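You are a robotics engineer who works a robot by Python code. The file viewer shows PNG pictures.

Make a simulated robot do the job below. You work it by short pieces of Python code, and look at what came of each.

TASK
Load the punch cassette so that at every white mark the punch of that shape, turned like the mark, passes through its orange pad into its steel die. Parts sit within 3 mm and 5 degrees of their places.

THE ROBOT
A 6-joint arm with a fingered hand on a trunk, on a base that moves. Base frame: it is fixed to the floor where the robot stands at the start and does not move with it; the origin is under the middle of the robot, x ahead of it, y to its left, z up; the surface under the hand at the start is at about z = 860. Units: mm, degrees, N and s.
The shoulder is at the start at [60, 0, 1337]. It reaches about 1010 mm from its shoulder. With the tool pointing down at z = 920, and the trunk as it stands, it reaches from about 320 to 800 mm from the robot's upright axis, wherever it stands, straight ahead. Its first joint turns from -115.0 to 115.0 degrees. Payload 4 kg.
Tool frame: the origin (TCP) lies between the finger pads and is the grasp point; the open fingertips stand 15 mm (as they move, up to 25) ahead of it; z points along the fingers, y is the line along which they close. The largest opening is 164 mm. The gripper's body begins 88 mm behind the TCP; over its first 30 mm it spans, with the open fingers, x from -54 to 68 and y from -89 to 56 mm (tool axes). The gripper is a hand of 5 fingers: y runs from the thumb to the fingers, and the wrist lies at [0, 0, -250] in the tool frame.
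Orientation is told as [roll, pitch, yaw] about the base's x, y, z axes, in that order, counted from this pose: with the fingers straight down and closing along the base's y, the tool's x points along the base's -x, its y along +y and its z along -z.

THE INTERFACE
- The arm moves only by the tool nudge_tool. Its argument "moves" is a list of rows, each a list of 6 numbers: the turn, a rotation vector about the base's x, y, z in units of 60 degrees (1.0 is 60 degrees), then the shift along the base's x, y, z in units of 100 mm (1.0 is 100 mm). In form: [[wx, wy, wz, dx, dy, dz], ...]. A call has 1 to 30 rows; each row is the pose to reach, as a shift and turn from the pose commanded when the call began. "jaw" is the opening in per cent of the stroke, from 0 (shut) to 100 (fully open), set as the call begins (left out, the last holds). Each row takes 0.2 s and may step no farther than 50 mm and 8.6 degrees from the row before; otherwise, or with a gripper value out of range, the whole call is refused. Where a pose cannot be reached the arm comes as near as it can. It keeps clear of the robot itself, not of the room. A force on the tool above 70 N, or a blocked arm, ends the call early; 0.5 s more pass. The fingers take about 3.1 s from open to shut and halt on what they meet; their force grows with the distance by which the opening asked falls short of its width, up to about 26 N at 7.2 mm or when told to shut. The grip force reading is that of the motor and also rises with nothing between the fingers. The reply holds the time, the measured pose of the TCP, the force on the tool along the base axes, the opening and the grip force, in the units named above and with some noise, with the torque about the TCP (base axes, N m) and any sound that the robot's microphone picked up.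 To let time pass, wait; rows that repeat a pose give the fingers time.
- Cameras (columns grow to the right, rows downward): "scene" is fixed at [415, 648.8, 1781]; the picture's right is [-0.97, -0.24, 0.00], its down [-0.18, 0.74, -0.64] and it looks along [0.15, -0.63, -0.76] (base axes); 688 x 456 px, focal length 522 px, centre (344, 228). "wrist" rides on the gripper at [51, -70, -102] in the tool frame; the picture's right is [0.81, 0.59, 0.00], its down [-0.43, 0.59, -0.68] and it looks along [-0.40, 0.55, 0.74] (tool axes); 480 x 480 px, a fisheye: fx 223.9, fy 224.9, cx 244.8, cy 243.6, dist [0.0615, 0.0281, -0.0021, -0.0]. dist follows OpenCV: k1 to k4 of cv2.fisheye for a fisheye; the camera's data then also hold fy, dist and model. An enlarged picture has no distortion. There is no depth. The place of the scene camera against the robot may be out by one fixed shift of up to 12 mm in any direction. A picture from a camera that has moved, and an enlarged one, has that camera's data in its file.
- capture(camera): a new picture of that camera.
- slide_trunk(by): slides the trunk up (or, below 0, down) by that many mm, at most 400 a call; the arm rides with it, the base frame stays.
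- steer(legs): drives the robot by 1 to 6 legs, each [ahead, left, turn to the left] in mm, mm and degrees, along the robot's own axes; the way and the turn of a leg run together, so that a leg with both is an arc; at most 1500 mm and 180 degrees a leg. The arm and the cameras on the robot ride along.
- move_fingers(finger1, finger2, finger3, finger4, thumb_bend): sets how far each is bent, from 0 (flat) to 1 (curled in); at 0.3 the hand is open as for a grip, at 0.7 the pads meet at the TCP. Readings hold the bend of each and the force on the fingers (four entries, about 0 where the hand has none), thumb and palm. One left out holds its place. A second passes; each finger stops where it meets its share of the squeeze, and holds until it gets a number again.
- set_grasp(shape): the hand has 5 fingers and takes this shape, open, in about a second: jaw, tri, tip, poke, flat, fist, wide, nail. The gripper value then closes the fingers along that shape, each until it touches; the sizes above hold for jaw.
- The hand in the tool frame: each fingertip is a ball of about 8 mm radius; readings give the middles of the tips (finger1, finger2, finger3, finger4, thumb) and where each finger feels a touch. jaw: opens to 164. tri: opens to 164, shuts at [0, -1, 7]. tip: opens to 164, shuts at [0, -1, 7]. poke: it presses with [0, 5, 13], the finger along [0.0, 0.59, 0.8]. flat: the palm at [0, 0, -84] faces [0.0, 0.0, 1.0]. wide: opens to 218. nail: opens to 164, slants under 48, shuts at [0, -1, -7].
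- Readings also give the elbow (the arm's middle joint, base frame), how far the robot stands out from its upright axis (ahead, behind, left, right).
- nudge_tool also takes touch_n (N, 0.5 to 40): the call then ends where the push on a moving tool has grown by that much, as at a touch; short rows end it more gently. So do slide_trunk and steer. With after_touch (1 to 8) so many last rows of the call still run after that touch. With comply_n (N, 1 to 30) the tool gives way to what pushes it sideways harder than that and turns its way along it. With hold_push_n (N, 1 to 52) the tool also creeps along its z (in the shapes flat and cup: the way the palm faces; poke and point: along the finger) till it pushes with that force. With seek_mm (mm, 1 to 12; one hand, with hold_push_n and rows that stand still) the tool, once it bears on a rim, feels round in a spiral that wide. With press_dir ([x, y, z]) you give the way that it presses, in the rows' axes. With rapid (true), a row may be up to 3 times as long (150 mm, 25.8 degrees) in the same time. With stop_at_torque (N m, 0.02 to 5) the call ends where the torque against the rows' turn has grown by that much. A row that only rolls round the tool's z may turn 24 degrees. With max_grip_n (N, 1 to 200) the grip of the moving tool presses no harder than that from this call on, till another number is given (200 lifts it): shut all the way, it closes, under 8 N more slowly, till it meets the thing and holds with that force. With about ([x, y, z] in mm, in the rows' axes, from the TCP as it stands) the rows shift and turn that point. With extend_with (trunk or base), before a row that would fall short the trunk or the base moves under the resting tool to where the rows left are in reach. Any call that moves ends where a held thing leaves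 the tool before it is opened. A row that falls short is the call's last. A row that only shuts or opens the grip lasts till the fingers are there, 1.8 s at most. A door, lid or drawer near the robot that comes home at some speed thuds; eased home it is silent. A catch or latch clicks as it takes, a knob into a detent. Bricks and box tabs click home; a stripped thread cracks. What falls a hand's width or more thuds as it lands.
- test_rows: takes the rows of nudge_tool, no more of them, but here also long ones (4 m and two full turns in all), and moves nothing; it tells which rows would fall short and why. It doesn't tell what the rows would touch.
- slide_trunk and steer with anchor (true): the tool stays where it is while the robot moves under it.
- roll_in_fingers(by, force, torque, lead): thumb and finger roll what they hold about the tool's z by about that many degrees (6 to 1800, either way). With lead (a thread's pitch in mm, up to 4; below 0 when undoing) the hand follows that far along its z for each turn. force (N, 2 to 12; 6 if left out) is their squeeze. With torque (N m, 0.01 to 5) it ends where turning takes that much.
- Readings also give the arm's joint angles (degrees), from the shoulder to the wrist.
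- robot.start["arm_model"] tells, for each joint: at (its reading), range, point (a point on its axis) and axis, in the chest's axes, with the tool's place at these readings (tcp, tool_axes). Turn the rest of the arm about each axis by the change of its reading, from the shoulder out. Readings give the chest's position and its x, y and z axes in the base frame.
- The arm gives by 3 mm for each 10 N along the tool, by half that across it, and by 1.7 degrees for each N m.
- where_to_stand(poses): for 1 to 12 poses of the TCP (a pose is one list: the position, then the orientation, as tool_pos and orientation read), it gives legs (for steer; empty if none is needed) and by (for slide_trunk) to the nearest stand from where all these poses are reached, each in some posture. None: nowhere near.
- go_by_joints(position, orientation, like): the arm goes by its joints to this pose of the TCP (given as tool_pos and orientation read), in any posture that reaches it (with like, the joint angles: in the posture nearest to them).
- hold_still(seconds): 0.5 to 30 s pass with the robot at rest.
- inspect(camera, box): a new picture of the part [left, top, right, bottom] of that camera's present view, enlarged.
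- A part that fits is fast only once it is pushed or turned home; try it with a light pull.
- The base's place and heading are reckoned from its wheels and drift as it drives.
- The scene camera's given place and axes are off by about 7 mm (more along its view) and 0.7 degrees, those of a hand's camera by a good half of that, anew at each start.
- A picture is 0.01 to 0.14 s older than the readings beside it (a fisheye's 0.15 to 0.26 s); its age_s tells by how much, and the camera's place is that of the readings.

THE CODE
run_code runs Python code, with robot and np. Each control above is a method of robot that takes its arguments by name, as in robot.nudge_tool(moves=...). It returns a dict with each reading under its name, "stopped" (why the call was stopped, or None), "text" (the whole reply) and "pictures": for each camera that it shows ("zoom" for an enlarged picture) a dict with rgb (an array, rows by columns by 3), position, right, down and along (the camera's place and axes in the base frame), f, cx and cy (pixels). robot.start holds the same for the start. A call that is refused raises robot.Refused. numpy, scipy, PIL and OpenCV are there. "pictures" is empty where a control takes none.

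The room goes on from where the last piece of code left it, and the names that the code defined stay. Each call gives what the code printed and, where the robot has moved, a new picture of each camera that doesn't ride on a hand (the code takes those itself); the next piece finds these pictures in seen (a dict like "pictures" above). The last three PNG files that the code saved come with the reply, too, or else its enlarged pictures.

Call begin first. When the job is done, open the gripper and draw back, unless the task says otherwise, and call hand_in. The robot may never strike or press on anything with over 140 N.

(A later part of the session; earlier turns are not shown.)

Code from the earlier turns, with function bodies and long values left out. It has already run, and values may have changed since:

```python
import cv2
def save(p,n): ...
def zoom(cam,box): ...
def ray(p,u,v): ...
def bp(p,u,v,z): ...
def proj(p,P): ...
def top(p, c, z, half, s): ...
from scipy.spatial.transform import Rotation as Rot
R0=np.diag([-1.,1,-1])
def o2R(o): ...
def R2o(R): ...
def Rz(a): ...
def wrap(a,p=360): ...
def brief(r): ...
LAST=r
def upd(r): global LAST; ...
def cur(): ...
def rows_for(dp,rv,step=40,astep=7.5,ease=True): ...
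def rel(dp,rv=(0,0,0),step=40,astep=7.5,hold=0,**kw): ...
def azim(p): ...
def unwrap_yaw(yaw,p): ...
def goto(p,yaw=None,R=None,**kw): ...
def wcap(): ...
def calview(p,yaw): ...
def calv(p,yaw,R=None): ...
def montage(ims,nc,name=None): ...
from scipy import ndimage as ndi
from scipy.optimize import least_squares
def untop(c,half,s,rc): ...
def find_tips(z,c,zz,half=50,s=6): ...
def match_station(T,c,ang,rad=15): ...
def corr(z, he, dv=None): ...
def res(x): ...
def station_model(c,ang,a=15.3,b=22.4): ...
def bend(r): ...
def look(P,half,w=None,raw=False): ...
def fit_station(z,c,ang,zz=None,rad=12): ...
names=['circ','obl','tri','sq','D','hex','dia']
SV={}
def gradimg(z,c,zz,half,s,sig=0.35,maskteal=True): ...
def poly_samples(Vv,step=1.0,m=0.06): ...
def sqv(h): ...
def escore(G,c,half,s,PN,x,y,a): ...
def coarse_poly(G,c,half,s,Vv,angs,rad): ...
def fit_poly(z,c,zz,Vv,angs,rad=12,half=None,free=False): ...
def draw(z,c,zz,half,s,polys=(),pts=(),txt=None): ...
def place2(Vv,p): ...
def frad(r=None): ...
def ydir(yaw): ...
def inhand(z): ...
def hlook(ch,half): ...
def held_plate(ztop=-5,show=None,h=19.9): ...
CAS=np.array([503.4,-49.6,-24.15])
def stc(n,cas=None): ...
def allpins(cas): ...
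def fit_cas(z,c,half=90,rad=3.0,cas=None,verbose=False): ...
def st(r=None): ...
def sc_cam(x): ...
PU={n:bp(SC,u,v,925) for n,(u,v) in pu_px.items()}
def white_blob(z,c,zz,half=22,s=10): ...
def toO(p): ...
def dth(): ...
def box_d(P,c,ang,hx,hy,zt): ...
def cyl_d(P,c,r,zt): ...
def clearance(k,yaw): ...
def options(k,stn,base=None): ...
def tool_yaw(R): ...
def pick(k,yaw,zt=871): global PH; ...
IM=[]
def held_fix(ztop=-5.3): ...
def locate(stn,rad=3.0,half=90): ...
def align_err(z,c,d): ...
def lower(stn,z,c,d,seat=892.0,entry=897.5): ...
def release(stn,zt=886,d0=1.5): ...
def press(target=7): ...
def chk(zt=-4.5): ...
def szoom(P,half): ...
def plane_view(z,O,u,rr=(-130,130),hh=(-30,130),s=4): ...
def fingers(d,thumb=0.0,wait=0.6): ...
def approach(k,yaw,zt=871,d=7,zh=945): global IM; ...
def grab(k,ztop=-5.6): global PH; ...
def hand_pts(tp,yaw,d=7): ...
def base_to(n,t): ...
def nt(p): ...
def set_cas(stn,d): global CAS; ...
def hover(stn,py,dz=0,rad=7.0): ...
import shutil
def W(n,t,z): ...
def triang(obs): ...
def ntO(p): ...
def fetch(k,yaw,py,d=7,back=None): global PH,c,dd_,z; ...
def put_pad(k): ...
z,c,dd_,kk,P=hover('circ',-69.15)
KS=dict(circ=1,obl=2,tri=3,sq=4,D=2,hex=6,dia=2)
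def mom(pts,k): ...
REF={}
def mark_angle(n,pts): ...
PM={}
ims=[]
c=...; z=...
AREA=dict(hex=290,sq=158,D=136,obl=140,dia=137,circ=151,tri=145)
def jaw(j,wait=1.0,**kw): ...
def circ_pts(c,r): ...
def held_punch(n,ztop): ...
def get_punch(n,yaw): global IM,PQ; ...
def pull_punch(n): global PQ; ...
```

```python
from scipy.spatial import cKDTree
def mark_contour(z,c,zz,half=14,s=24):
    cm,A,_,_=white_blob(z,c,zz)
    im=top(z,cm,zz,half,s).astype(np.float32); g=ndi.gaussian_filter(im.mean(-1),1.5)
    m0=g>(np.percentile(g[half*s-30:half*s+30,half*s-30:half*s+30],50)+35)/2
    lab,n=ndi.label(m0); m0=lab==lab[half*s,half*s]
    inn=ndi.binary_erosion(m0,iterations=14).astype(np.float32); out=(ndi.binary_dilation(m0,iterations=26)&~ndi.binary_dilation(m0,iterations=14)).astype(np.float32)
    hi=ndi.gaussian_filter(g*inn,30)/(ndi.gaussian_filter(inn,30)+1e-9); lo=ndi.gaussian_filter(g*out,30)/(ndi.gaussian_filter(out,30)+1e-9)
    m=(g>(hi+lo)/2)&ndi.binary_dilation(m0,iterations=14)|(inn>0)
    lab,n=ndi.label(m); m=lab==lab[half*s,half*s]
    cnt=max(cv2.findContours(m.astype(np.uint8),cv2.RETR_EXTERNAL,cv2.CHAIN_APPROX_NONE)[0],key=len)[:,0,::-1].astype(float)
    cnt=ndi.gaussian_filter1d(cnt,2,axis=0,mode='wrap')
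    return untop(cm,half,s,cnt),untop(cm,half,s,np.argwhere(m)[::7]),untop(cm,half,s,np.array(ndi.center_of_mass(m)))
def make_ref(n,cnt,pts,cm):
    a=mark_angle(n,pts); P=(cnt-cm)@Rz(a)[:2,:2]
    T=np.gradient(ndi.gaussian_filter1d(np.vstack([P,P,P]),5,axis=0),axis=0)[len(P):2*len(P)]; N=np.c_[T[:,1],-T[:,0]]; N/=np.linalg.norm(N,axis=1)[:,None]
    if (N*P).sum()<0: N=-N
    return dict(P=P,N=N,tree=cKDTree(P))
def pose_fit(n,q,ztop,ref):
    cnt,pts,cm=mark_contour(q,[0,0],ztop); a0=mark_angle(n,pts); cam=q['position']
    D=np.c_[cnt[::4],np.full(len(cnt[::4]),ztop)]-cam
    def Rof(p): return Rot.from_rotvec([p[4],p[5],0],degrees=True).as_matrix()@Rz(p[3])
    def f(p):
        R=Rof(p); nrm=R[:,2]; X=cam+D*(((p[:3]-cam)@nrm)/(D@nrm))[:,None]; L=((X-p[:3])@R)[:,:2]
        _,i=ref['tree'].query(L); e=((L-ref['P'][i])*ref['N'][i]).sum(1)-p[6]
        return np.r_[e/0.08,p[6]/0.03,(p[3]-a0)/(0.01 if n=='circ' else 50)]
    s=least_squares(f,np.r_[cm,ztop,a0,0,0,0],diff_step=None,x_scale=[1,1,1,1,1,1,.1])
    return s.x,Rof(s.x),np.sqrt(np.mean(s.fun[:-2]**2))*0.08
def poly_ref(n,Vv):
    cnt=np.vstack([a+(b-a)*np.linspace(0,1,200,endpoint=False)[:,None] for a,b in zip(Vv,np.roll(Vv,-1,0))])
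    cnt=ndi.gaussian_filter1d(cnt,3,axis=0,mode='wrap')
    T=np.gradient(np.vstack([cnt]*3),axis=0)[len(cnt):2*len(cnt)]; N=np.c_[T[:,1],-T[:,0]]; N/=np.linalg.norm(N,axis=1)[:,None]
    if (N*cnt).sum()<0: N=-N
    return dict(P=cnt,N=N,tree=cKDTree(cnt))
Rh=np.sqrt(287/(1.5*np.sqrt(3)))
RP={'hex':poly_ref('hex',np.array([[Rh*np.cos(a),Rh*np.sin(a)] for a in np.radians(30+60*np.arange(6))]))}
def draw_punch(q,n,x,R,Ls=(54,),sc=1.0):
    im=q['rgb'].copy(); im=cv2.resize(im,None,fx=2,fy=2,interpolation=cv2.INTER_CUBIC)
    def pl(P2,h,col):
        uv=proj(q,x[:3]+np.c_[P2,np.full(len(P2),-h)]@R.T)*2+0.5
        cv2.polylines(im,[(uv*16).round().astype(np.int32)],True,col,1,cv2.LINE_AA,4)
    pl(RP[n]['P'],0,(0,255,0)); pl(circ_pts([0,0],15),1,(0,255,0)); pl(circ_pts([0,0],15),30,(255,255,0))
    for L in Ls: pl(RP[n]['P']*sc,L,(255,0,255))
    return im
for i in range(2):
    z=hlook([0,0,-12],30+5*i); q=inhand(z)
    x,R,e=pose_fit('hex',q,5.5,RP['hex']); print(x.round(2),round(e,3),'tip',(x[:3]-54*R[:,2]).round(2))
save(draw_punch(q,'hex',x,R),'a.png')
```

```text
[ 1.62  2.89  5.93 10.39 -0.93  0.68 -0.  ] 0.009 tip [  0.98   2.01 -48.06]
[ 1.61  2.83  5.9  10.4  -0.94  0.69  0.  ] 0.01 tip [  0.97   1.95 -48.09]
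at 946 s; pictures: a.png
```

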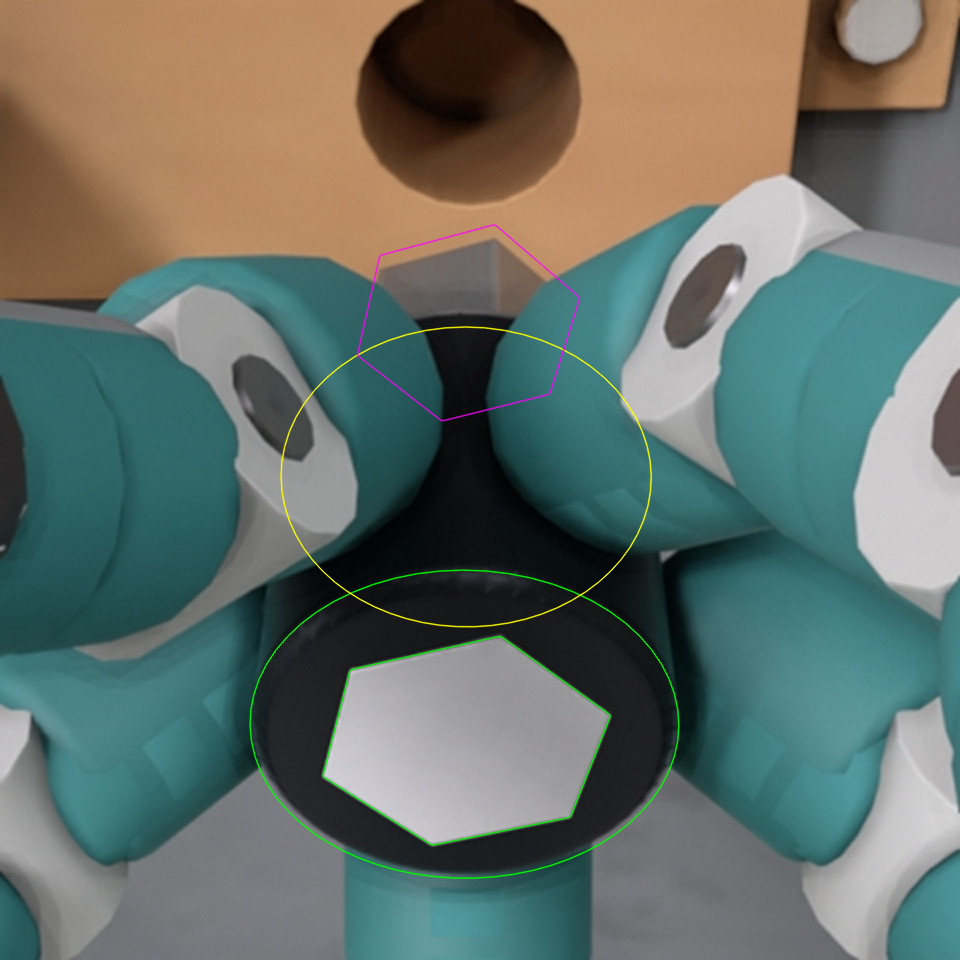

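```python
LP=52.0; SYM=dict(circ=22.5,obl=180,tri=120,sq=90,D=360,hex=60,dia=180)
def measure_punch(n,ztop=5.5):
    global XP,RPU,QP
    z=hlook([0,0,-12],35); QP=inhand(z)
    XP,RPU,e=pose_fit(n,QP,ztop,RP[n]); print('punch',XP.round(2),round(e,3),'tip',(XP[:3]-LP*RPU[:,2]).round(2))
    return e
def punch_pose(n,tip,theta):
    M=Rz(theta)@RPU.T; return np.asarray(tip)-M@(XP[:3]-LP*RPU[:,2]), M@R0
def punch_now(z):
    pos,R=z['tool']; M=R@R0; Rw=M@RPU
    return pos+M@(XP[:3]-LP*RPU[:,2]), Rw
def near_theta(n,theta):
    Rw=cur()[1]@R0@RPU; a=np.degrees(np.arctan2(Rw[1,0],Rw[0,0]))
    return a+wrap(theta-a,SYM[n])
def see_pad(n,rad=5):
    c=stc(n); z=look([c[0],c[1],898],70); d,k,e=fit_cas(z,c,rad=rad,half=80)
    c2=c[:2]+d[:2]
    p,sc=fit_poly(z,c2,900+d[3],sqv(19.8),CAS[2]+d[2]+np.arange(-2,2.1,1),rad=2.5)
    print('pins',d.round(2),k,round(e,2),'pad-pins',(p[:2]-c2).round(2),round(p[2]-CAS[2]-d[2],2),round(sc,2))
    im=draw(z,c,900+d[3],65,5,[place2(sqv(19.8),p),place2(RP[n]['P'],np.r_[c2,CAS[2]+d[2]])])
    return z,c2,CAS[2]+d[2],d,k,p,im
def hover_punch(n):
    th=near_theta(n,CAS[2]); c=stc(n)
    p,R=punch_pose(n,[c[0],c[1],942],th); goto(p,R=R,step=30,astep=6)
    p,R=punch_pose(n,[c[0],c[1],910],th); goto(p,R=R,step=12); upd(robot.hold_still(seconds=0.5)); st()
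    measure_punch(n)
    out=see_pad(n); z=out[0]; tip,Rw=punch_now(z); print('tip err',(out[1]-tip[:2]).round(2),'z',round(tip[2]-out[3][3],1))
    save(out[-1],'a.png'); save(draw_punch(QP,n,XP,RPU,Ls=(LP,)),'b.png')
    return out
measure_punch('hex')
rel([0,0,990-cur()[0][2]])
out=hover_punch('hex')
```

```text
punch [ 1.61  2.83  5.91 10.4  -0.94  0.69  0.  ] 0.01 tip [  0.99   1.98 -46.08]
pos [445.3, -184.7, 954.9] F [-0.2, -0.07, -2.29] M [-0.01, -0.02, 0.01] ff [19.7, 24.8, 27.3, 25.9, 21.4] 
punch [ 1.93  3.06  5.91 10.79 -0.84  0.8  -0.  ] 0.01 tip [  1.21   2.3  -46.08]
pins [ 1.53  0.72 -0.02 -1.3 ] 8 0.11 pad-pins [-0.32 -0.68] -2.5 0.32
tip err [-0.03  1.36] z 910.7
at 952 s; pictures: scene, a.png, b.png
```

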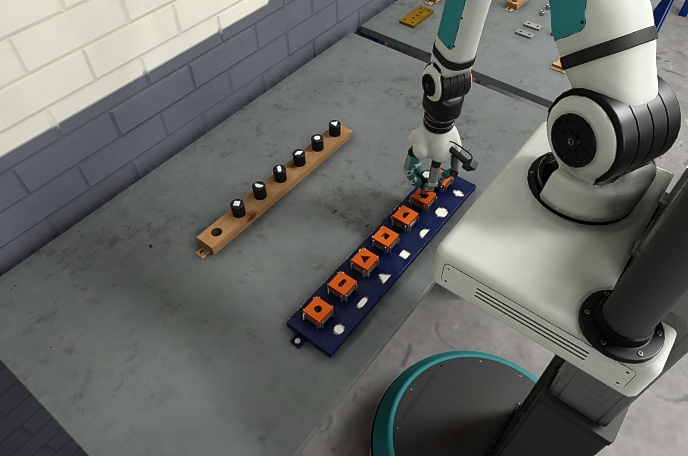

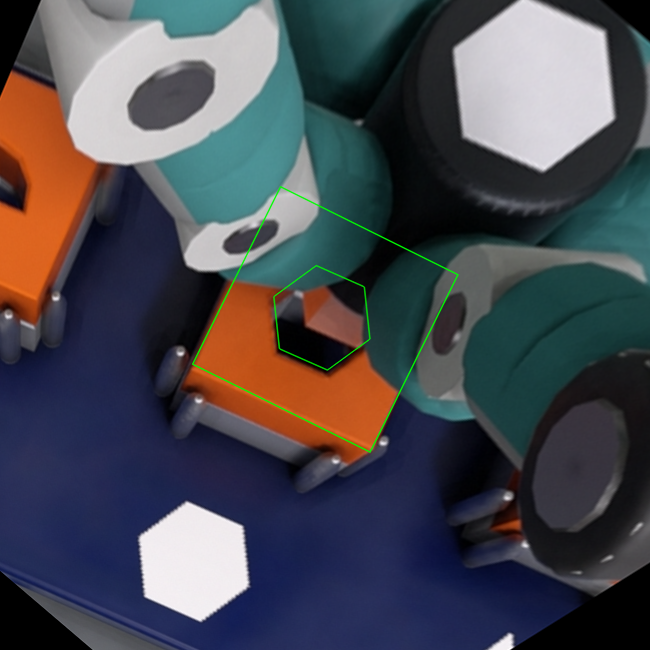

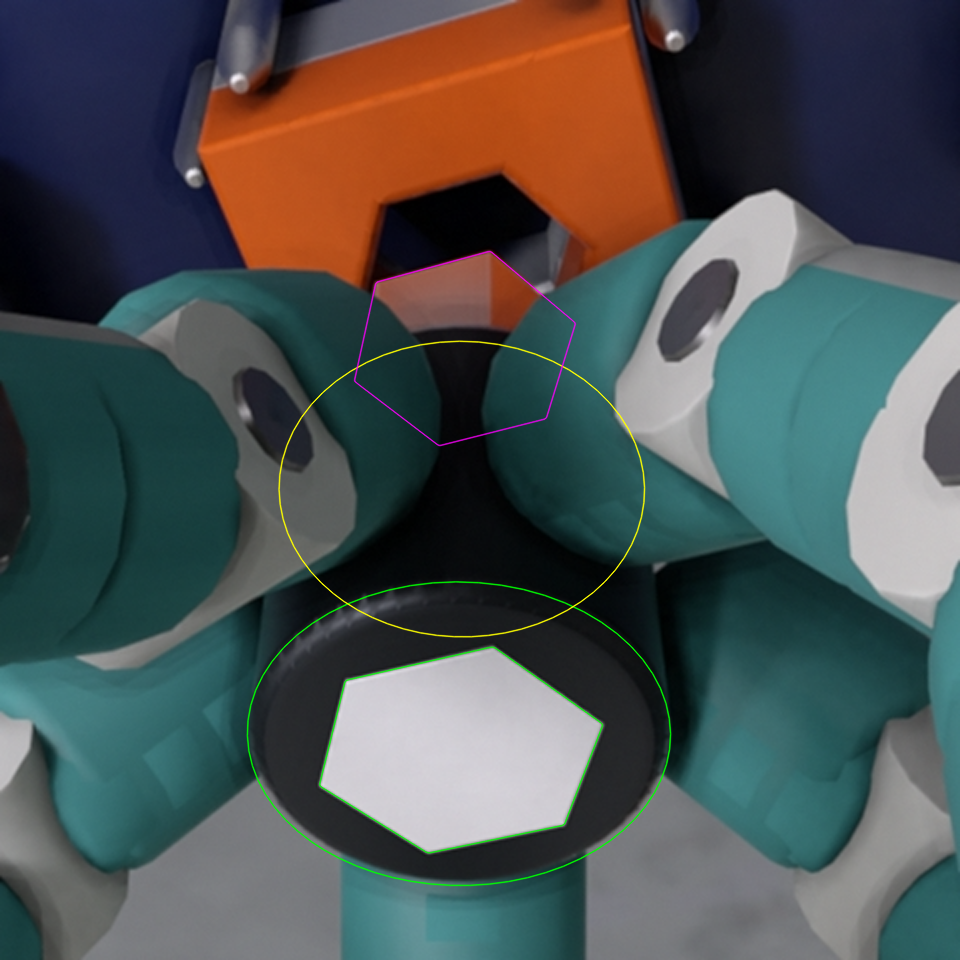

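```python
def correct(n,out,ztip):
    z,c2,th,d=out[:4]; tip,Rw=punch_now(z); a=np.degrees(np.arctan2(Rw[1,0],Rw[0,0]))
    th=a+(0 if n=='circ' else wrap(th-a,SYM[n])); rv=Rot.from_matrix(Rz(th)@Rw.T).as_rotvec(degrees=True)
    e=np.r_[c2-tip[:2],ztip-(tip[2]-d[3])]; print('corr',e.round(2),rv.round(2))
    assert np.linalg.norm(e[:2])<6 and np.linalg.norm(rv)<4 and out[4]>=3
    rel(e,rv,step=4,hold=2,about=[float(v) for v in tip-z['tool'][0]])
    return e
def insert(n,out):
    correct(n,out,903.5)
    out=see_pad(n); save(out[-1],'a.png')
    correct(n,out,902.5)
    z0=cur()[0][2]
    r=rel([0,0,-27],step=1.0,touch_n=8,hold=1); st()
    r=upd(robot.hold_still(seconds=0.7)); st()
    measure_punch(n); z=look(stc(n)+[0,0,905],55); tip,Rw=punch_now(z); print('tip z',tip[2].round(1),'went',round(z0-cur()[0][2],1))
    save(z,'b.png')
    return tip[2]
tz=insert('hex',out)
```

```text
corr [-0.03  1.36 -7.21] [-0.01  0.33 -0.4 ]
pins [ 1.53  1.65 -0.05 -0.23] 6 0.08 pad-pins [-0.2   0.73] 1.11 0.28
corr [-0.52  0.06 -0.58] [ 0.14 -0.33  0.14]
STOP: stopped in row 27: the force on the tool changed by as much as was asked; the commanded pose now lies on the row's line, as far along as the tool got
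pos [445.2, -183.0, 925.2] F [0.1, 0.1, -0.7] M [-0.02, 0.0, 0.01] ff [18.1, 23.9, 28.3, 26.3, 19.9] STOP
pos [445.2, -183.0, 925.2] F [0.68, -0.8, -0.69] M [-0.04, -0.05, -0.04] ff [18.1, 24.0, 28.5, 26.3, 20.1] 
punch [ 1.71  2.74  5.88 10.83 -0.25  0.33  0.  ] 0.009 tip [  1.42   2.51 -46.12]
tip z 879.4 went 22.8
at 961 s; pictures: scene, a.png, b.png
```

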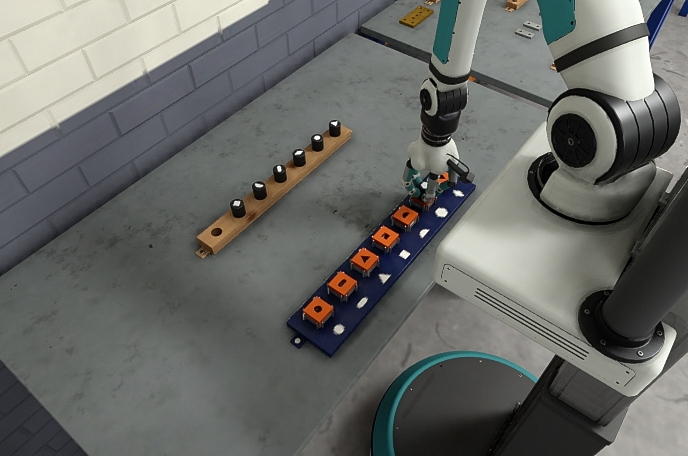

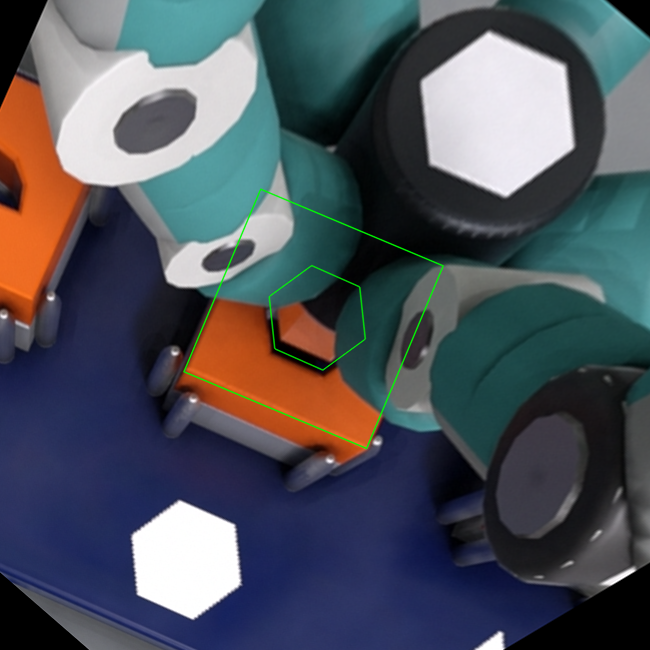

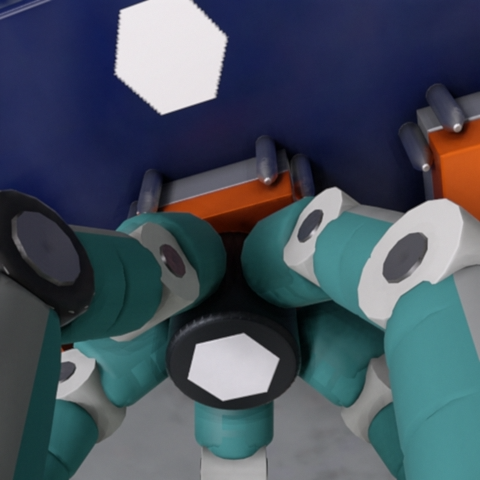

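```python
def let_go(n):
    r=jaw(23,wait=1.0); st(); print(frad())
    r=rel([0,0,25],step=4); st()
    r=rel([0,0,20],step=20,jaw=60); upd(robot.hold_still(seconds=1.2))
    c=stc(n); z=look([c[0],c[1],905],60); d,k,e=fit_cas(z,c,rad=5,half=70)
    q=dict(z); q['position']=z['position']-np.r_[c[:2]+d[:2],d[3]]
    x,R,er=pose_fit(n,q,931.5,RP[n]); print('seated punch: offset',x[:2].round(2),'top z',x[2].round(1),'turn',round(wrap(x[3]-CAS[2]-d[2],SYM[n]),1),'tilt',x[4:6].round(1),k)
    save(z,'c.png')
def get_punch(n,yaw):
    global IM
    if cur()[0][2]<962: rel([0,0,965-cur()[0][2]])
    c=PM[n][:3].copy()
    goto([c[0],c[1],970],yaw,jaw=32); goto([c[0],c[1],940],yaw,step=15); r=upd(robot.hold_still(seconds=1.0))
    z=look(c,35); cm,A,cnt,pts=white_blob(z,c,917); pos,R=z['tool']; e=cm-pos[:2]
    im0=draw(z,c,917,40,7,[circ_pts(cm,14.2),cnt])
    print('seen',cm.round(1),round(A),round(mark_angle(n,pts),1),'corr',e.round(1)); save(im0,'a.png')
    assert np.linalg.norm(e)<5 and abs(A/AREA[n]-1)<0.08
    rv=Rot.from_matrix(o2R([0,0,yaw])@R.T).as_rotvec(degrees=True)
    rel([e[0],e[1],-5],rv,hold=1,jaw=24); upd(robot.hold_still(seconds=0.7))
    r=rel([0,0,912.5-(pos[2]-5)],step=3,touch_n=3,hold=1); st(); assert not r['stopped']
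    # reference outline of the mark while the punch stands upright in the rack
    z=hlook([0,0,-12],35); pos,R=z['tool']; cnt,pts,cm=mark_contour(z,pos,917.0)
    ref=make_ref(n,cnt,pts,cm); A=abs(np.cross(ref['P'],np.roll(ref['P'],-1,0)).sum())/2
    RP[n]=ref; print('ref area',round(A,1),AREA[n],'offset',(cm-pos[:2]).round(2),'angle',round(mark_angle(n,pts),1))
    r=jaw(0,wait=2.0,max_grip_n=16); st(); print(frad(),r['opening'],r['grasp_force'])
    r=rel([0,0,26],step=2.5,touch_n=12,hold=1); st(); assert not r['stopped']
    rel([0,0,52],step=13,hold=2); st()
    measure_punch(n); save(draw_punch(QP,n,XP,RPU,Ls=(LP,)),'b.png')
let_go('hex')
get_punch('sq',-78)
```

```text
pos [444.3, -183.0, 924.9] F [0.03, -0.02, 0.24] M [-0.02, 0.04, 0.0] ff [0.0, 0.0, 0.0, 0.0, 0.0] 
(array([27. , 27.3, 27.9, 27. ]), array([6.9, 7.1, 5.7, 7.2]))
pos [444.6, -182.7, 949.5] F [0.1, 0.3, 0.5] M [-0.01, 0.0, 0.0] ff [0.1, 0.0, 0.1, 0.0, 0.0] 
seated punch: offset [-0.65  0.59] top z 931.7 turn 0.2 tilt [-0.3 -0.4] 11
seen [838.  -46.8] 157 6.0 corr [-1.5  1.3]
pos [838.5, -46.0, 911.3] F [-0.3, 0.1, 0.5] M [0.0, 0.0, -0.02] ff [0.0, 0.0, 0.0, 0.0, 0.1] 
ref area 150.7 158 offset [-2.66  0.96] angle 6.0
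pos [838.4, -46.9, 912.1] F [-0.04, 0.08, -0.06] M [-0.03, -0.02, -0.01] ff [10.7, 12.0, 9.9, 9.6, 12.1] 
(array([20.1, 19.5, 19.9, 19.9]), array([5.6, 7. , 6.2, 6.1])) 24.2 11.2
pos [837.7, -45.8, 937.8] F [0.2, -0.1, -1.7] M [-0.02, 0.02, -0.01] ff [13.9, 16.0, 12.7, 13.0, 16.0] 
pos [838.6, -45.8, 988.7] F [0.2, 0.13, -1.63] M [0.0, -0.02, -0.02] ff [13.9, 16.1, 12.7, 13.2, 16.1] 
punch [-1.36 -1.01  8.25 -5.51  1.09 -0.19  0.  ] 0.016 tip [-1.190e+00 -2.000e-02 -4.374e+01]
at 985 s; pictures: scene, c.png, a.png, b.png
```

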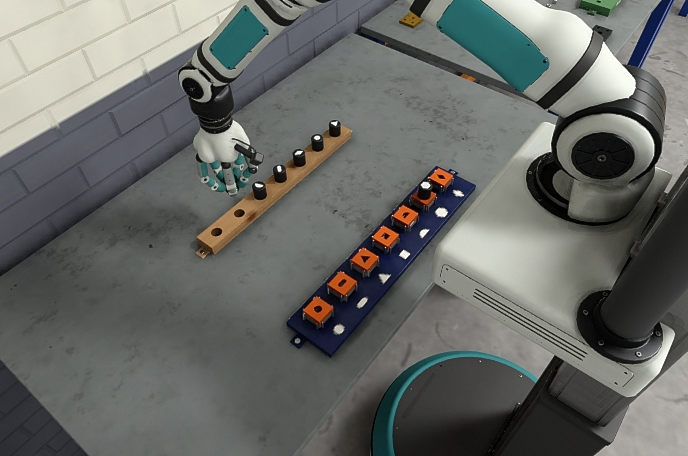

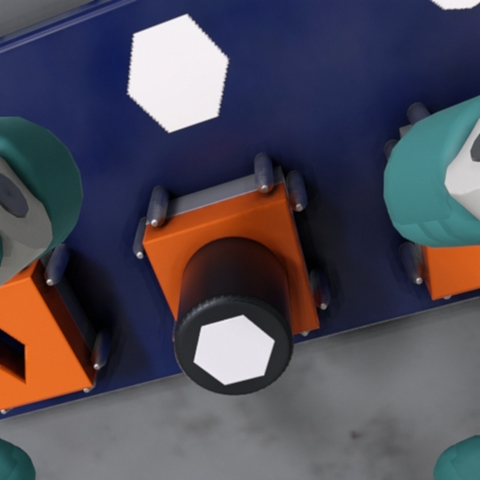

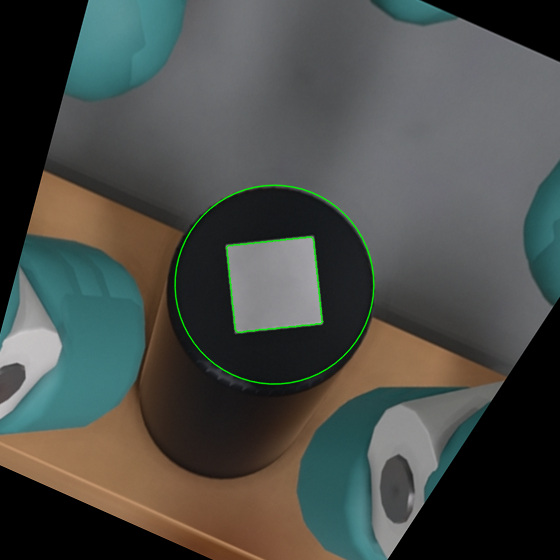

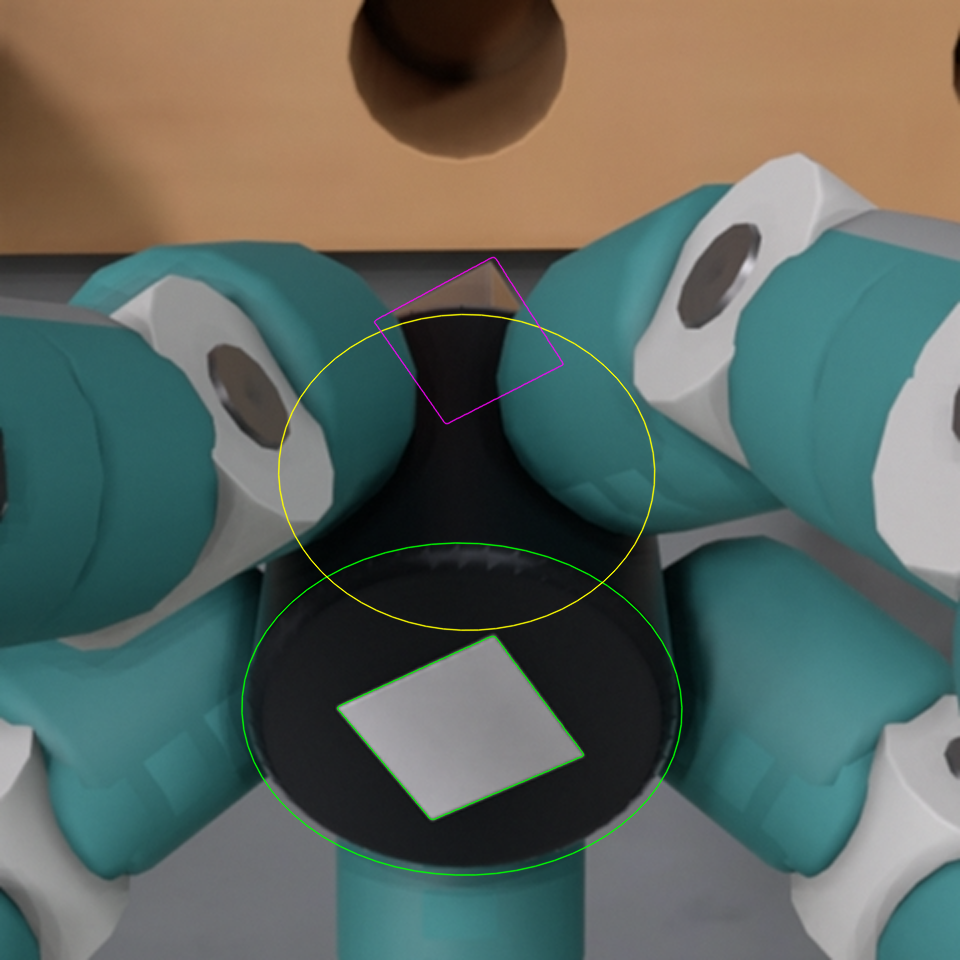

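```python
def parea(P): return abs((P[:,0]*np.roll(P[:,1],-1)-P[:,1]*np.roll(P[:,0],-1)).sum())/2
def rescale(n,A):
    r=RP[n]; P=r['P']*np.sqrt(A/parea(r['P'])); RP[n]=dict(P=P,N=r['N'],tree=cKDTree(P))
rescale('sq',157.2); rescale('hex',292)
measure_punch('sq')
out=hover_punch('sq')
```

```text
punch [-0.25  0.48  6.22 -5.52  1.09 -0.19  0.  ] 0.017 tip [ -0.07   1.47 -45.77]
pos [506.3, -52.8, 957.8] F [-0.19, -0.19, -1.92] M [0.01, -0.02, 0.05] ff [14.5, 16.5, 12.7, 12.5, 16.0] 
punch [-0.11  0.53  5.88 -5.29  1.15 -0.33 -0.  ] 0.016 tip [  0.19   1.57 -46.11]
pins [-0.06  0.72 -0.31 -0.1 ] 8 0.18 pad-pins [-2.06  2.75] 2.82 0.32
tip err [1.1  3.44] z 910.2
at 990 s; pictures: scene, a.png, b.png
```

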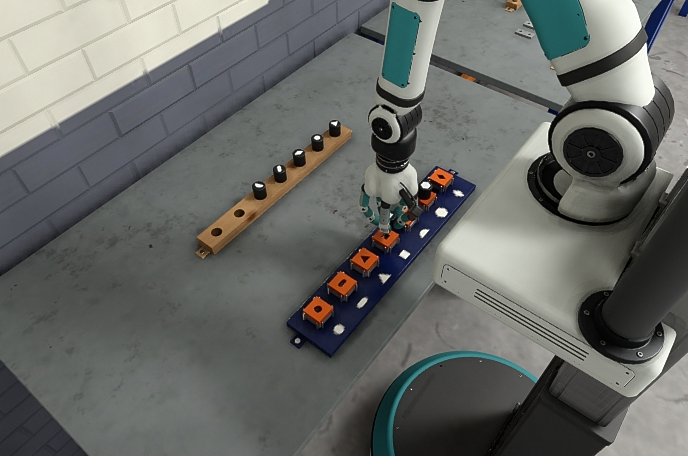

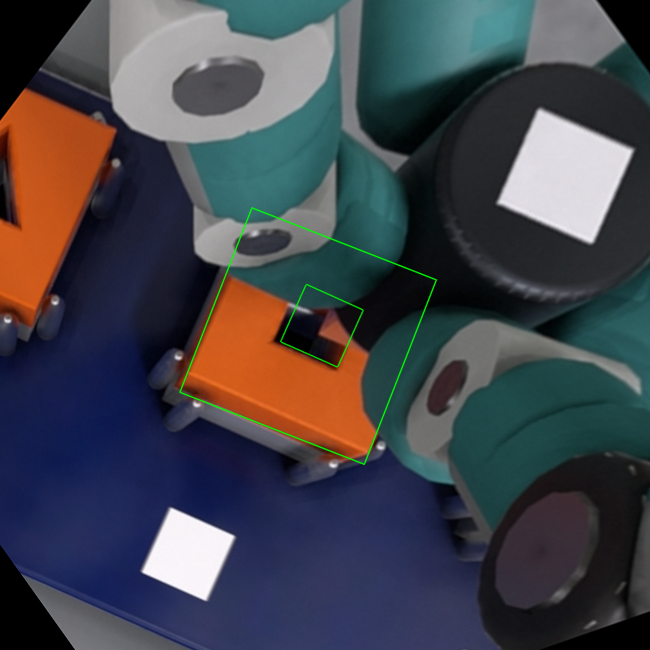

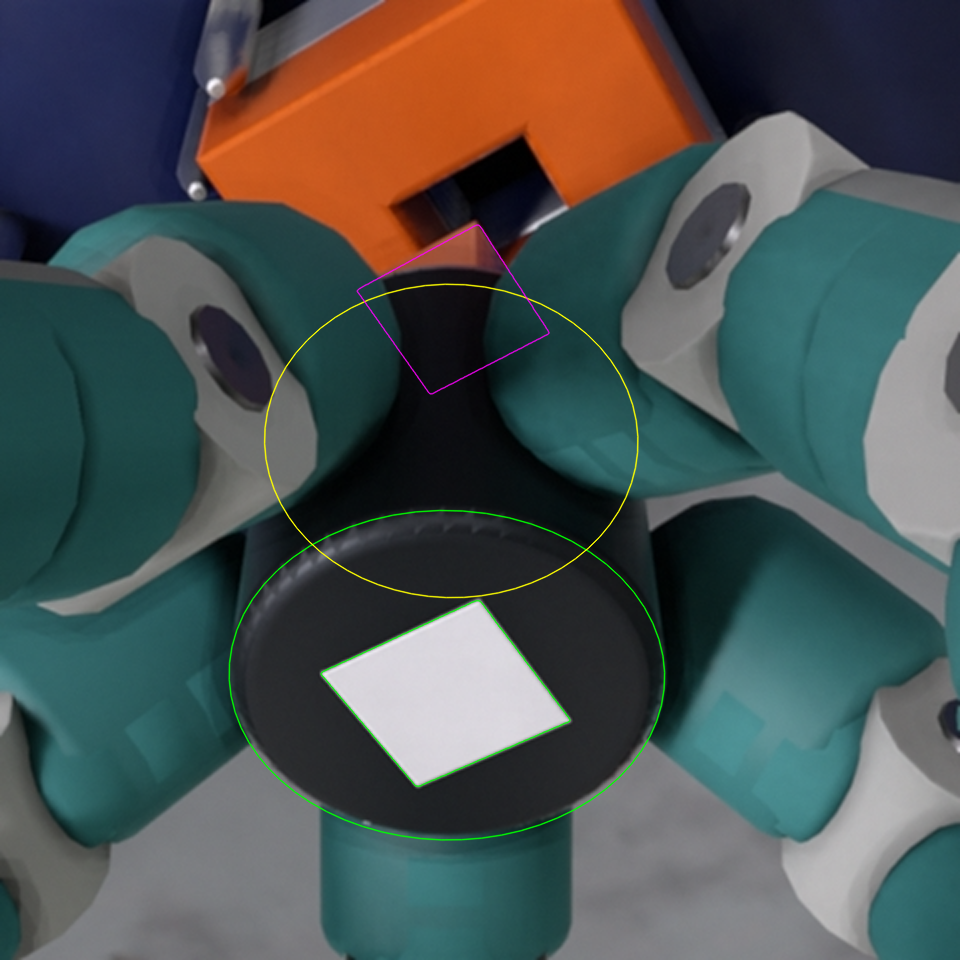

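```python
tz=insert('sq',out)
if tz<881.5: let_go('sq')
```

```text
corr [ 1.1   3.44 -6.73] [ 0.15 -0.02 -0.54]
pins [ 0.69  0.18 -0.24 -1.23] 7 0.23 pad-pins [-2.57  1.99] 0.31 0.36
corr [-0.32 -0.08 -1.96] [ 0.1  -0.07 -0.04]
STOP: stopped in row 27: the force on the tool changed by as much as was asked; the commanded pose now lies on the row's line, as far along as the tool got
pos [505.6, -50.5, 924.2] F [-0.3, -0.8, -0.1] M [-0.06, -0.01, 0.0] ff [15.2, 17.0, 13.2, 13.9, 16.0] STOP
pos [505.6, -50.5, 924.2] F [-0.31, -0.48, 0.11] M [-0.04, 0.0, 0.01] ff [15.1, 17.1, 13.2, 13.8, 16.0] 
punch [ 0.05  0.31  6.1  -5.89  1.69 -0.09 -0.  ] 0.016 tip [  0.13   1.85 -45.88]
tip z 877.6 went 23.7
pos [505.7, -50.5, 924.2] F [-0.01, 0.19, 0.33] M [-0.01, -0.03, -0.03] ff [0.1, 0.0, 0.0, 0.0, 0.0] 
(array([27.4, 27. , 27. , 27.7]), array([6.6, 6.4, 6. , 6.4]))
pos [506.7, -49.8, 950.3] F [0.1, 0.2, -0.6] M [0.01, -0.01, -0.01] ff [0.0, 0.0, 0.1, 0.0, 0.1] 
seated punch: offset [-0.11  0.48] top z 931.4 turn -1.0 tilt [-0.2  0.1] 12
at 1004 s; pictures: scene, a.png, b.png, c.png
```

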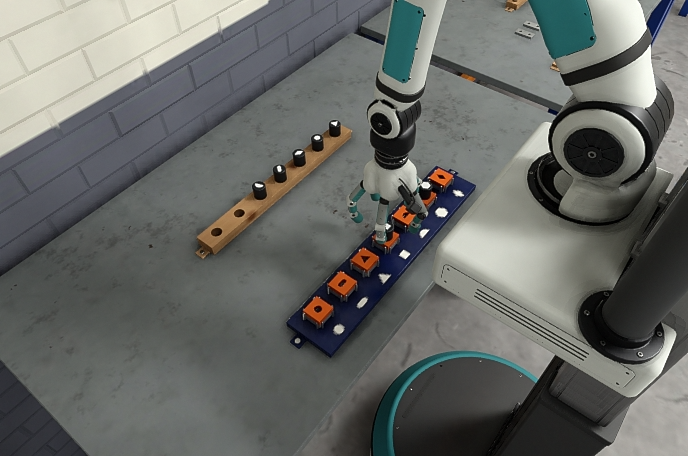

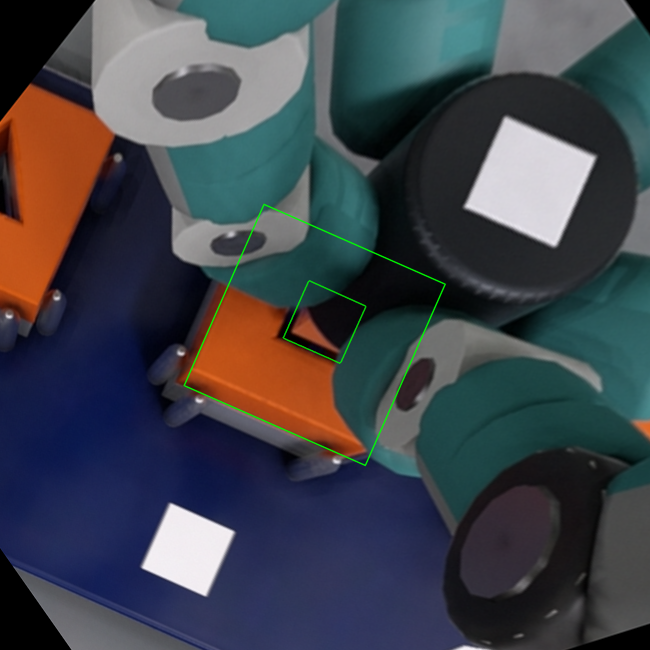

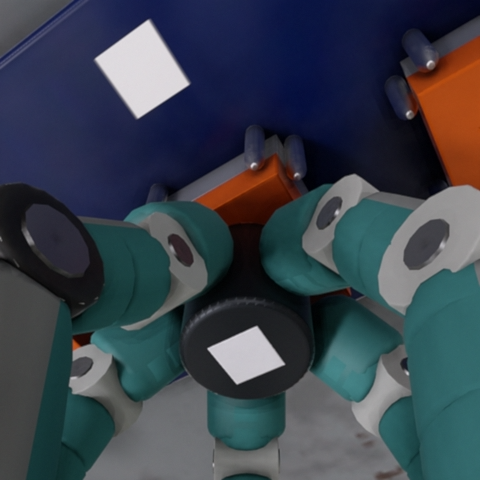

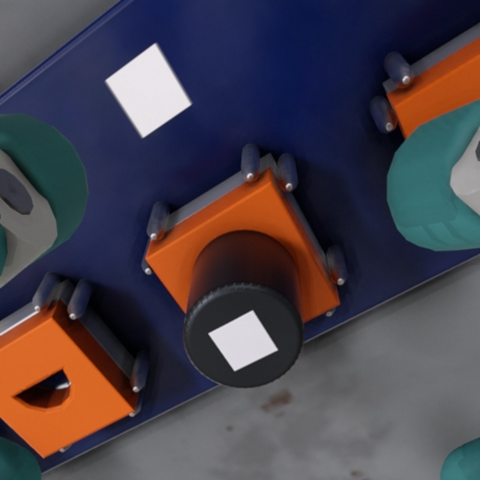

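```python
def get_punch(n,yaw):
    if cur()[0][2]<962: rel([0,0,965-cur()[0][2]])
    c=PM[n][:3].copy()
    goto([c[0],c[1],972],yaw,jaw=32); goto([c[0],c[1],940],yaw,step=15); r=upd(robot.hold_still(seconds=1.0))
    z=look(c,35); cm,A,cnt,pts=white_blob(z,c,915); pos,R=z['tool']; e=cm-pos[:2]
    A1=parea(mark_contour(z,c,915)[0])
    print('seen',cm.round(1),round(A),round(mark_angle(n,pts),1),'corr',e.round(1)); save(draw(z,c,915,40,7,[circ_pts(cm,14.2),cnt]),'a.png')
    assert np.linalg.norm(e)<6 and abs(A/AREA[n]-1)<0.1
    rv=Rot.from_matrix(o2R([0,0,yaw])@R.T).as_rotvec(degrees=True)
    rel([e[0],e[1],-5],rv,hold=1,jaw=24); upd(robot.hold_still(seconds=0.7))
    r=rel([0,0,911.5-(pos[2]-5)],step=3,touch_n=3,hold=1); st(); assert not r['stopped']
    z=hlook([0,0,-12],35); pos,R=z['tool']; cnt,pts,cm=mark_contour(z,pos,915.0)
    RP[n]=make_ref(n,cnt,pts,cm); P=RP[n]['P']; A2=parea(P); per=np.linalg.norm(P-np.roll(P,1,0),axis=1).sum(); A3=(AREA[n]-per*0.105)*1.03
    print('areas',round(A1,1),round(A2,1),round(A3,1),'offset',(cm-pos[:2]).round(2),'angle',round(mark_angle(n,pts),1)); rescale(n,(A1+A2+A3)/3)
    r=jaw(0,wait=2.0,max_grip_n=16); st()
    r=rel([0,0,26],step=2.5,touch_n=12,hold=1); st(); assert not r['stopped']
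    rel([0,0,55],step=13,hold=2); st()
    f=np.array(LAST['fingertips']); s=least_squares(lambda p:np.hypot(f[:,0]-p[0],f[:,1]-p[1])-p[2],[0,0,20]); print('grip centre (H)',(s.x*[-1,1,1]).round(2))
    measure_punch(n); print('axis at tips',(XP[:3]-(XP[2]+6.5)*RPU[:,2]).round(2))
get_punch('D',-42); out=hover_punch('D')
```

```text
seen [ 811.5 -109.4] 141 86.1 corr [2.  2.3]
pos [810.4, -108.1, 911.0] F [-0.3, 0.6, 0.3] M [-0.01, -0.02, 0.03] ff [0.0, 0.0, 0.0, 0.1, 0.1] 
areas 141.7 135.5 134.9 offset [-1.91 -0.15] angle 86.3
pos [810.4, -108.1, 910.9] F [-0.13, -0.36, 0.14] M [0.01, 0.04, 0.0] ff [10.1, 11.4, 10.6, 9.7, 12.1] 
pos [810.7, -107.8, 937.6] F [-0.3, 0.2, -2.2] M [0.0, -0.03, -0.01] ff [14.3, 15.6, 15.3, 13.0, 16.5] 
pos [810.1, -108.0, 992.2] F [-0.13, -0.15, -2.25] M [0.01, 0.05, -0.03] ff [14.9, 16.7, 15.2, 12.9, 18.5] 
grip centre (H) [-0.03 -1.08 19.87]
punch [-7.100e-01 -2.000e-02  6.660e+00  1.286e+02 -8.500e-01 -4.700e-01
 -0.000e+00] 0.012 tip [ -0.28  -0.79 -45.34]
axis at tips [-0.6  -0.22 -6.5 ]
pos [475.5, -117.8, 956.0] F [-0.48, 0.01, -2.0] M [-0.03, -0.02, -0.01] ff [14.3, 17.3, 15.9, 12.2, 18.3] 
punch [-6.700e-01  4.600e-01  6.640e+00  1.291e+02 -1.620e+00 -5.100e-01
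 -1.000e-02] 0.016 tip [ -0.21  -1.   -45.33]
pins [ 1.68  1.14  0.02 -0.38] 8 0.2 pad-pins [-0.7   0.78] -0.72 0.41
tip err [1.06 0.89] z 909.7
at 1025 s; pictures: scene, a.png, b.png
```

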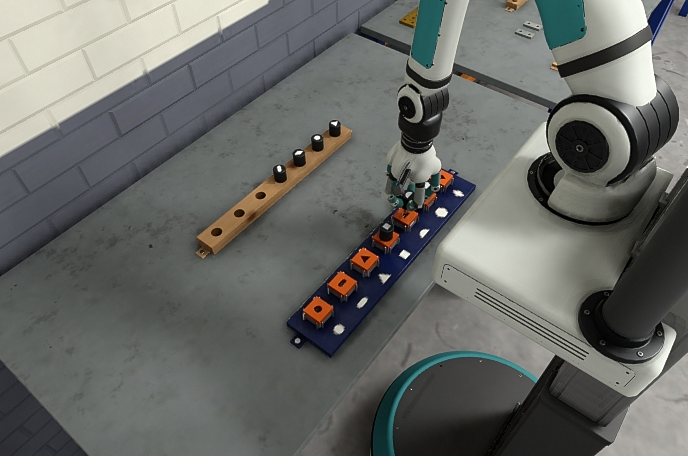

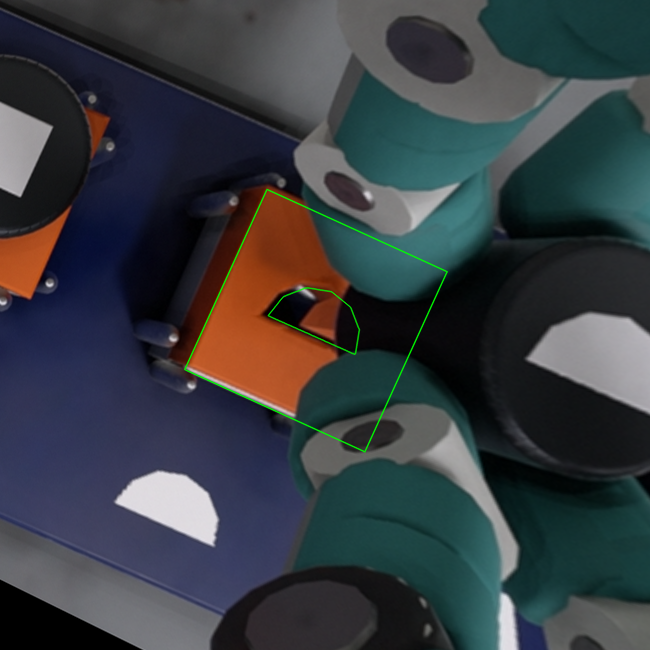

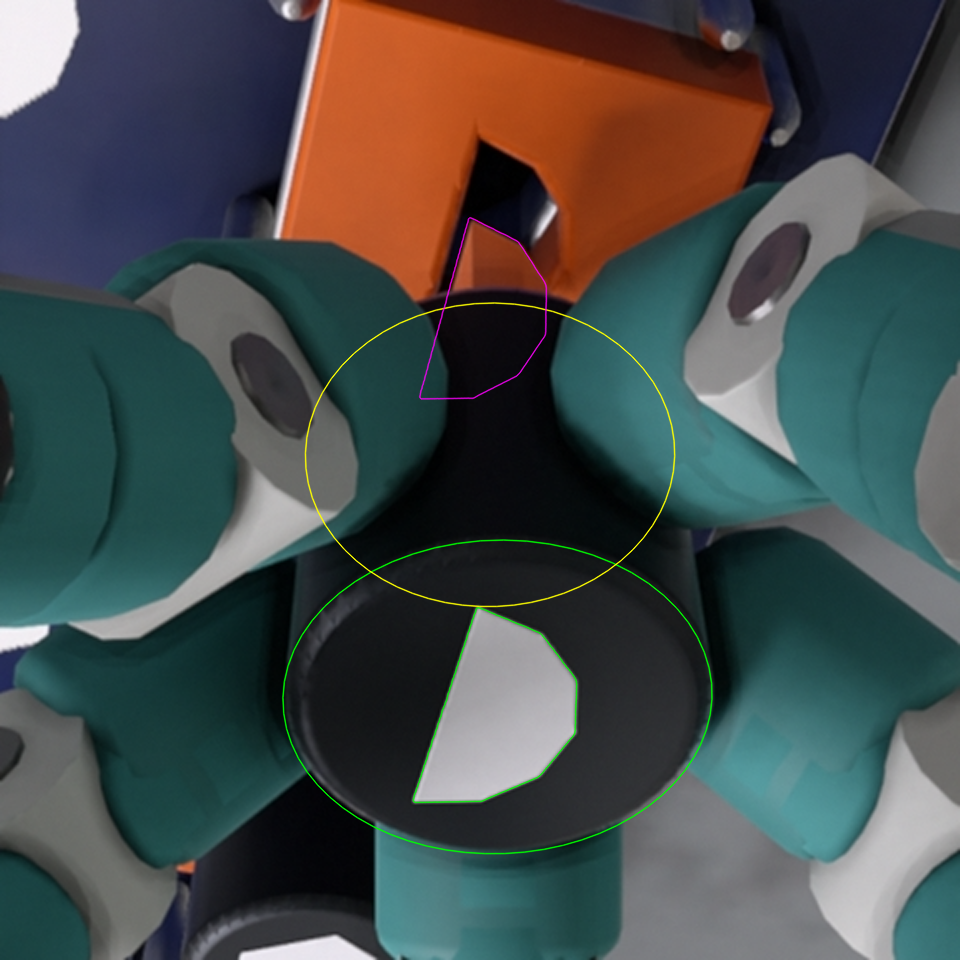

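```python
def let_go(n):
    r=jaw(23,wait=1.0); st()
    r=rel([0,0,25],step=4); r=rel([0,0,20],step=20)
    jaw(60,wait=1.2)
    c=stc(n); z=look([c[0],c[1],905],60); d,k,e=fit_cas(z,c,rad=5,half=70)
    q=dict(z); q['position']=z['position']-np.r_[c[:2]+d[:2],d[3]]
    x,R,er=pose_fit(n,q,931.5,RP[n]); print('seated punch: offset',x[:2].round(2),'top z',x[2].round(1),'turn',round(wrap(x[3]-CAS[2]-d[2],SYM[n]),1),'tilt',x[4:6].round(1),k)
    save(z,'c.png')
tz=insert('D',out)
if tz<881.5: let_go('D')
```

```text
corr [ 1.06  0.89 -6.21] [-0.69 -0.4  -0.49]
pins [0.4  2.03 0.05 0.22] 8 0.24 pad-pins [-0.64  0.73] -0.14 0.36
corr [-1.27 -0.46 -1.22] [-0.12  0.37  0.07]
pos [476.0, -118.5, 924.0] F [-0.4, 0.7, 4.6] M [-0.05, 0.04, 0.0] ff [14.0, 17.8, 15.4, 13.1, 19.0] 
pos [476.0, -118.5, 924.0] F [-0.81, -0.12, 4.89] M [-0.01, 0.03, -0.03] ff [13.9, 17.6, 15.2, 13.2, 19.2] 
punch [-6.4000e-01  2.9000e-01  6.7800e+00  1.2892e+02 -1.2900e+00 -5.2000e-01
 -1.0000e-02] 0.015 tip [ -0.18  -0.88 -45.21]
tip z 879.6 went 22.8
pos [476.1, -118.7, 924.3] F [0.06, 0.0, 0.02] M [0.02, 0.0, -0.03] ff [0.0, 0.1, 0.0, 0.1, 0.0] 
seated punch: offset [0.97 0.21] top z 931.5 turn 0.1 tilt [0.1 0.1] 14
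at 1042 s; pictures: scene, a.png, b.png, c.png
```

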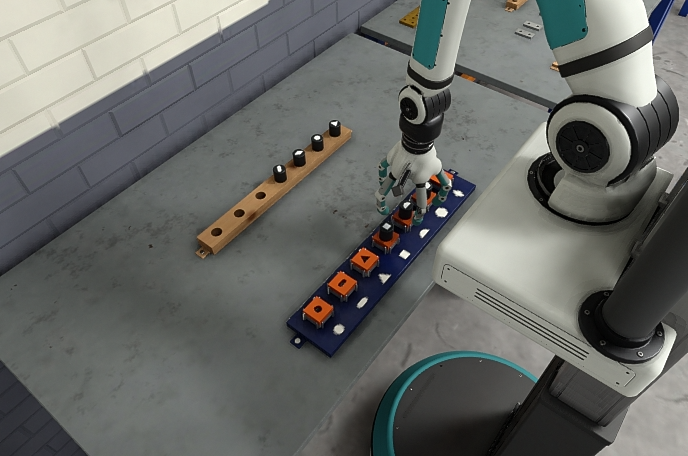

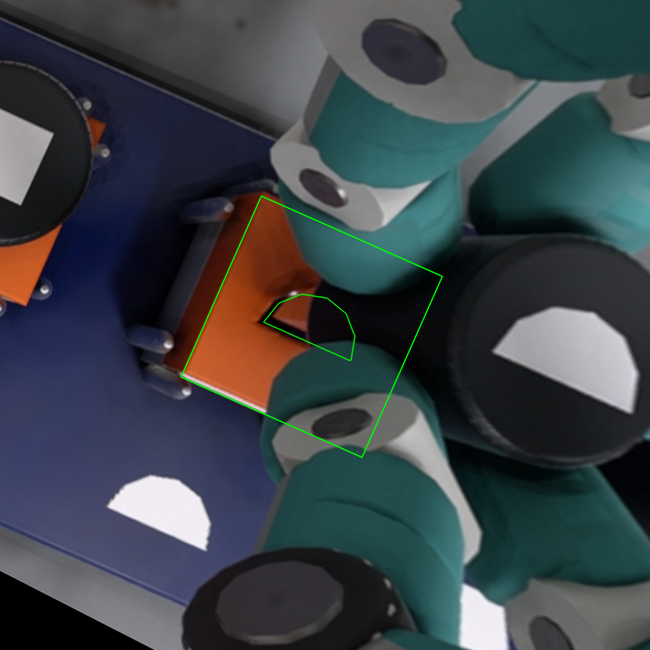

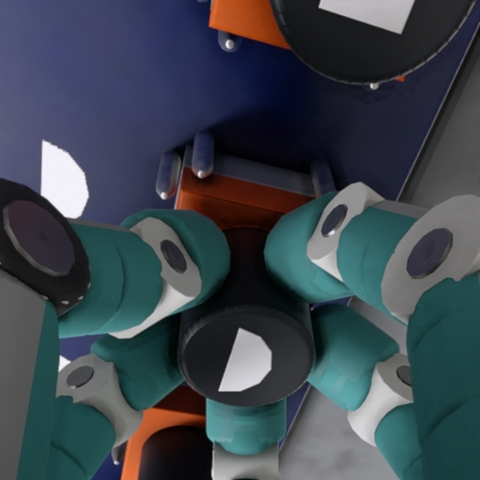

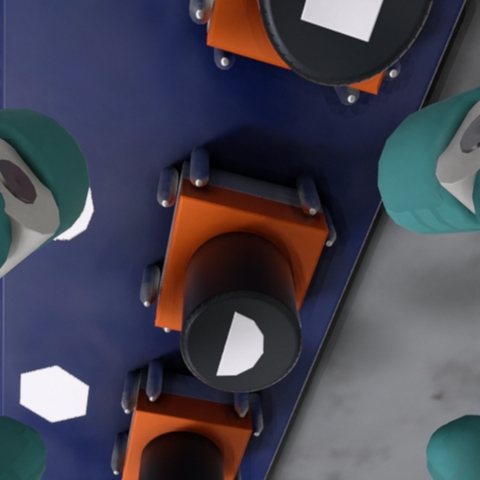

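```python
get_punch('obl',-110); out=hover_punch('obl')
```

```text
seen [ 782.9 -172. ] 144 26.1 corr [2.  0.6]
pos [784.0, -171.2, 913.2] F [0.2, 0.4, 0.1] M [-0.02, -0.02, 0.0] ff [0.1, 0.0, 0.0, 0.0, 0.0] 
areas 143.7 141.6 138.9 offset [-0.15 -0.18] angle 26.1
pos [784.1, -171.2, 912.9] F [-0.41, -0.12, 0.01] M [0.03, 0.03, 0.0] ff [9.4, 10.2, 10.6, 10.3, 11.2] 
pos [783.0, -170.6, 938.9] F [0.3, 0.2, -1.5] M [0.02, 0.0, 0.01] ff [12.6, 14.5, 14.9, 14.3, 15.9] 
pos [783.2, -170.6, 992.5] F [-0.5, -0.47, -2.12] M [-0.04, 0.03, 0.02] ff [12.7, 14.6, 14.9, 14.2, 15.7] 
grip centre (H) [-0.26 -1.22 19.82]
punch [ 4.00e-02 -5.40e-01  4.72e+00 -4.39e+01  1.80e-01  3.40e-01  0.00e+00] 0.021 tip [ -0.27  -0.37 -47.28]
axis at tips [-0.03 -0.5  -6.5 ]
pos [566.1, 83.6, 956.5] F [0.27, -0.03, -1.97] M [0.04, 0.0, 0.0] ff [13.5, 14.9, 16.3, 14.2, 16.2] 
punch [ -0.35   0.22   4.58 -44.07  -0.25   0.09   0.  ] 0.018 tip [-4.300e-01 -1.000e-02 -4.742e+01]
pins [ 1.76  0.73 -0.3  -0.3 ] 9 0.25 pad-pins [-0.23  0.87] -0.56 0.35
tip err [0.16 1.05] z 908.9
at 1062 s; pictures: scene, a.png, b.png
```

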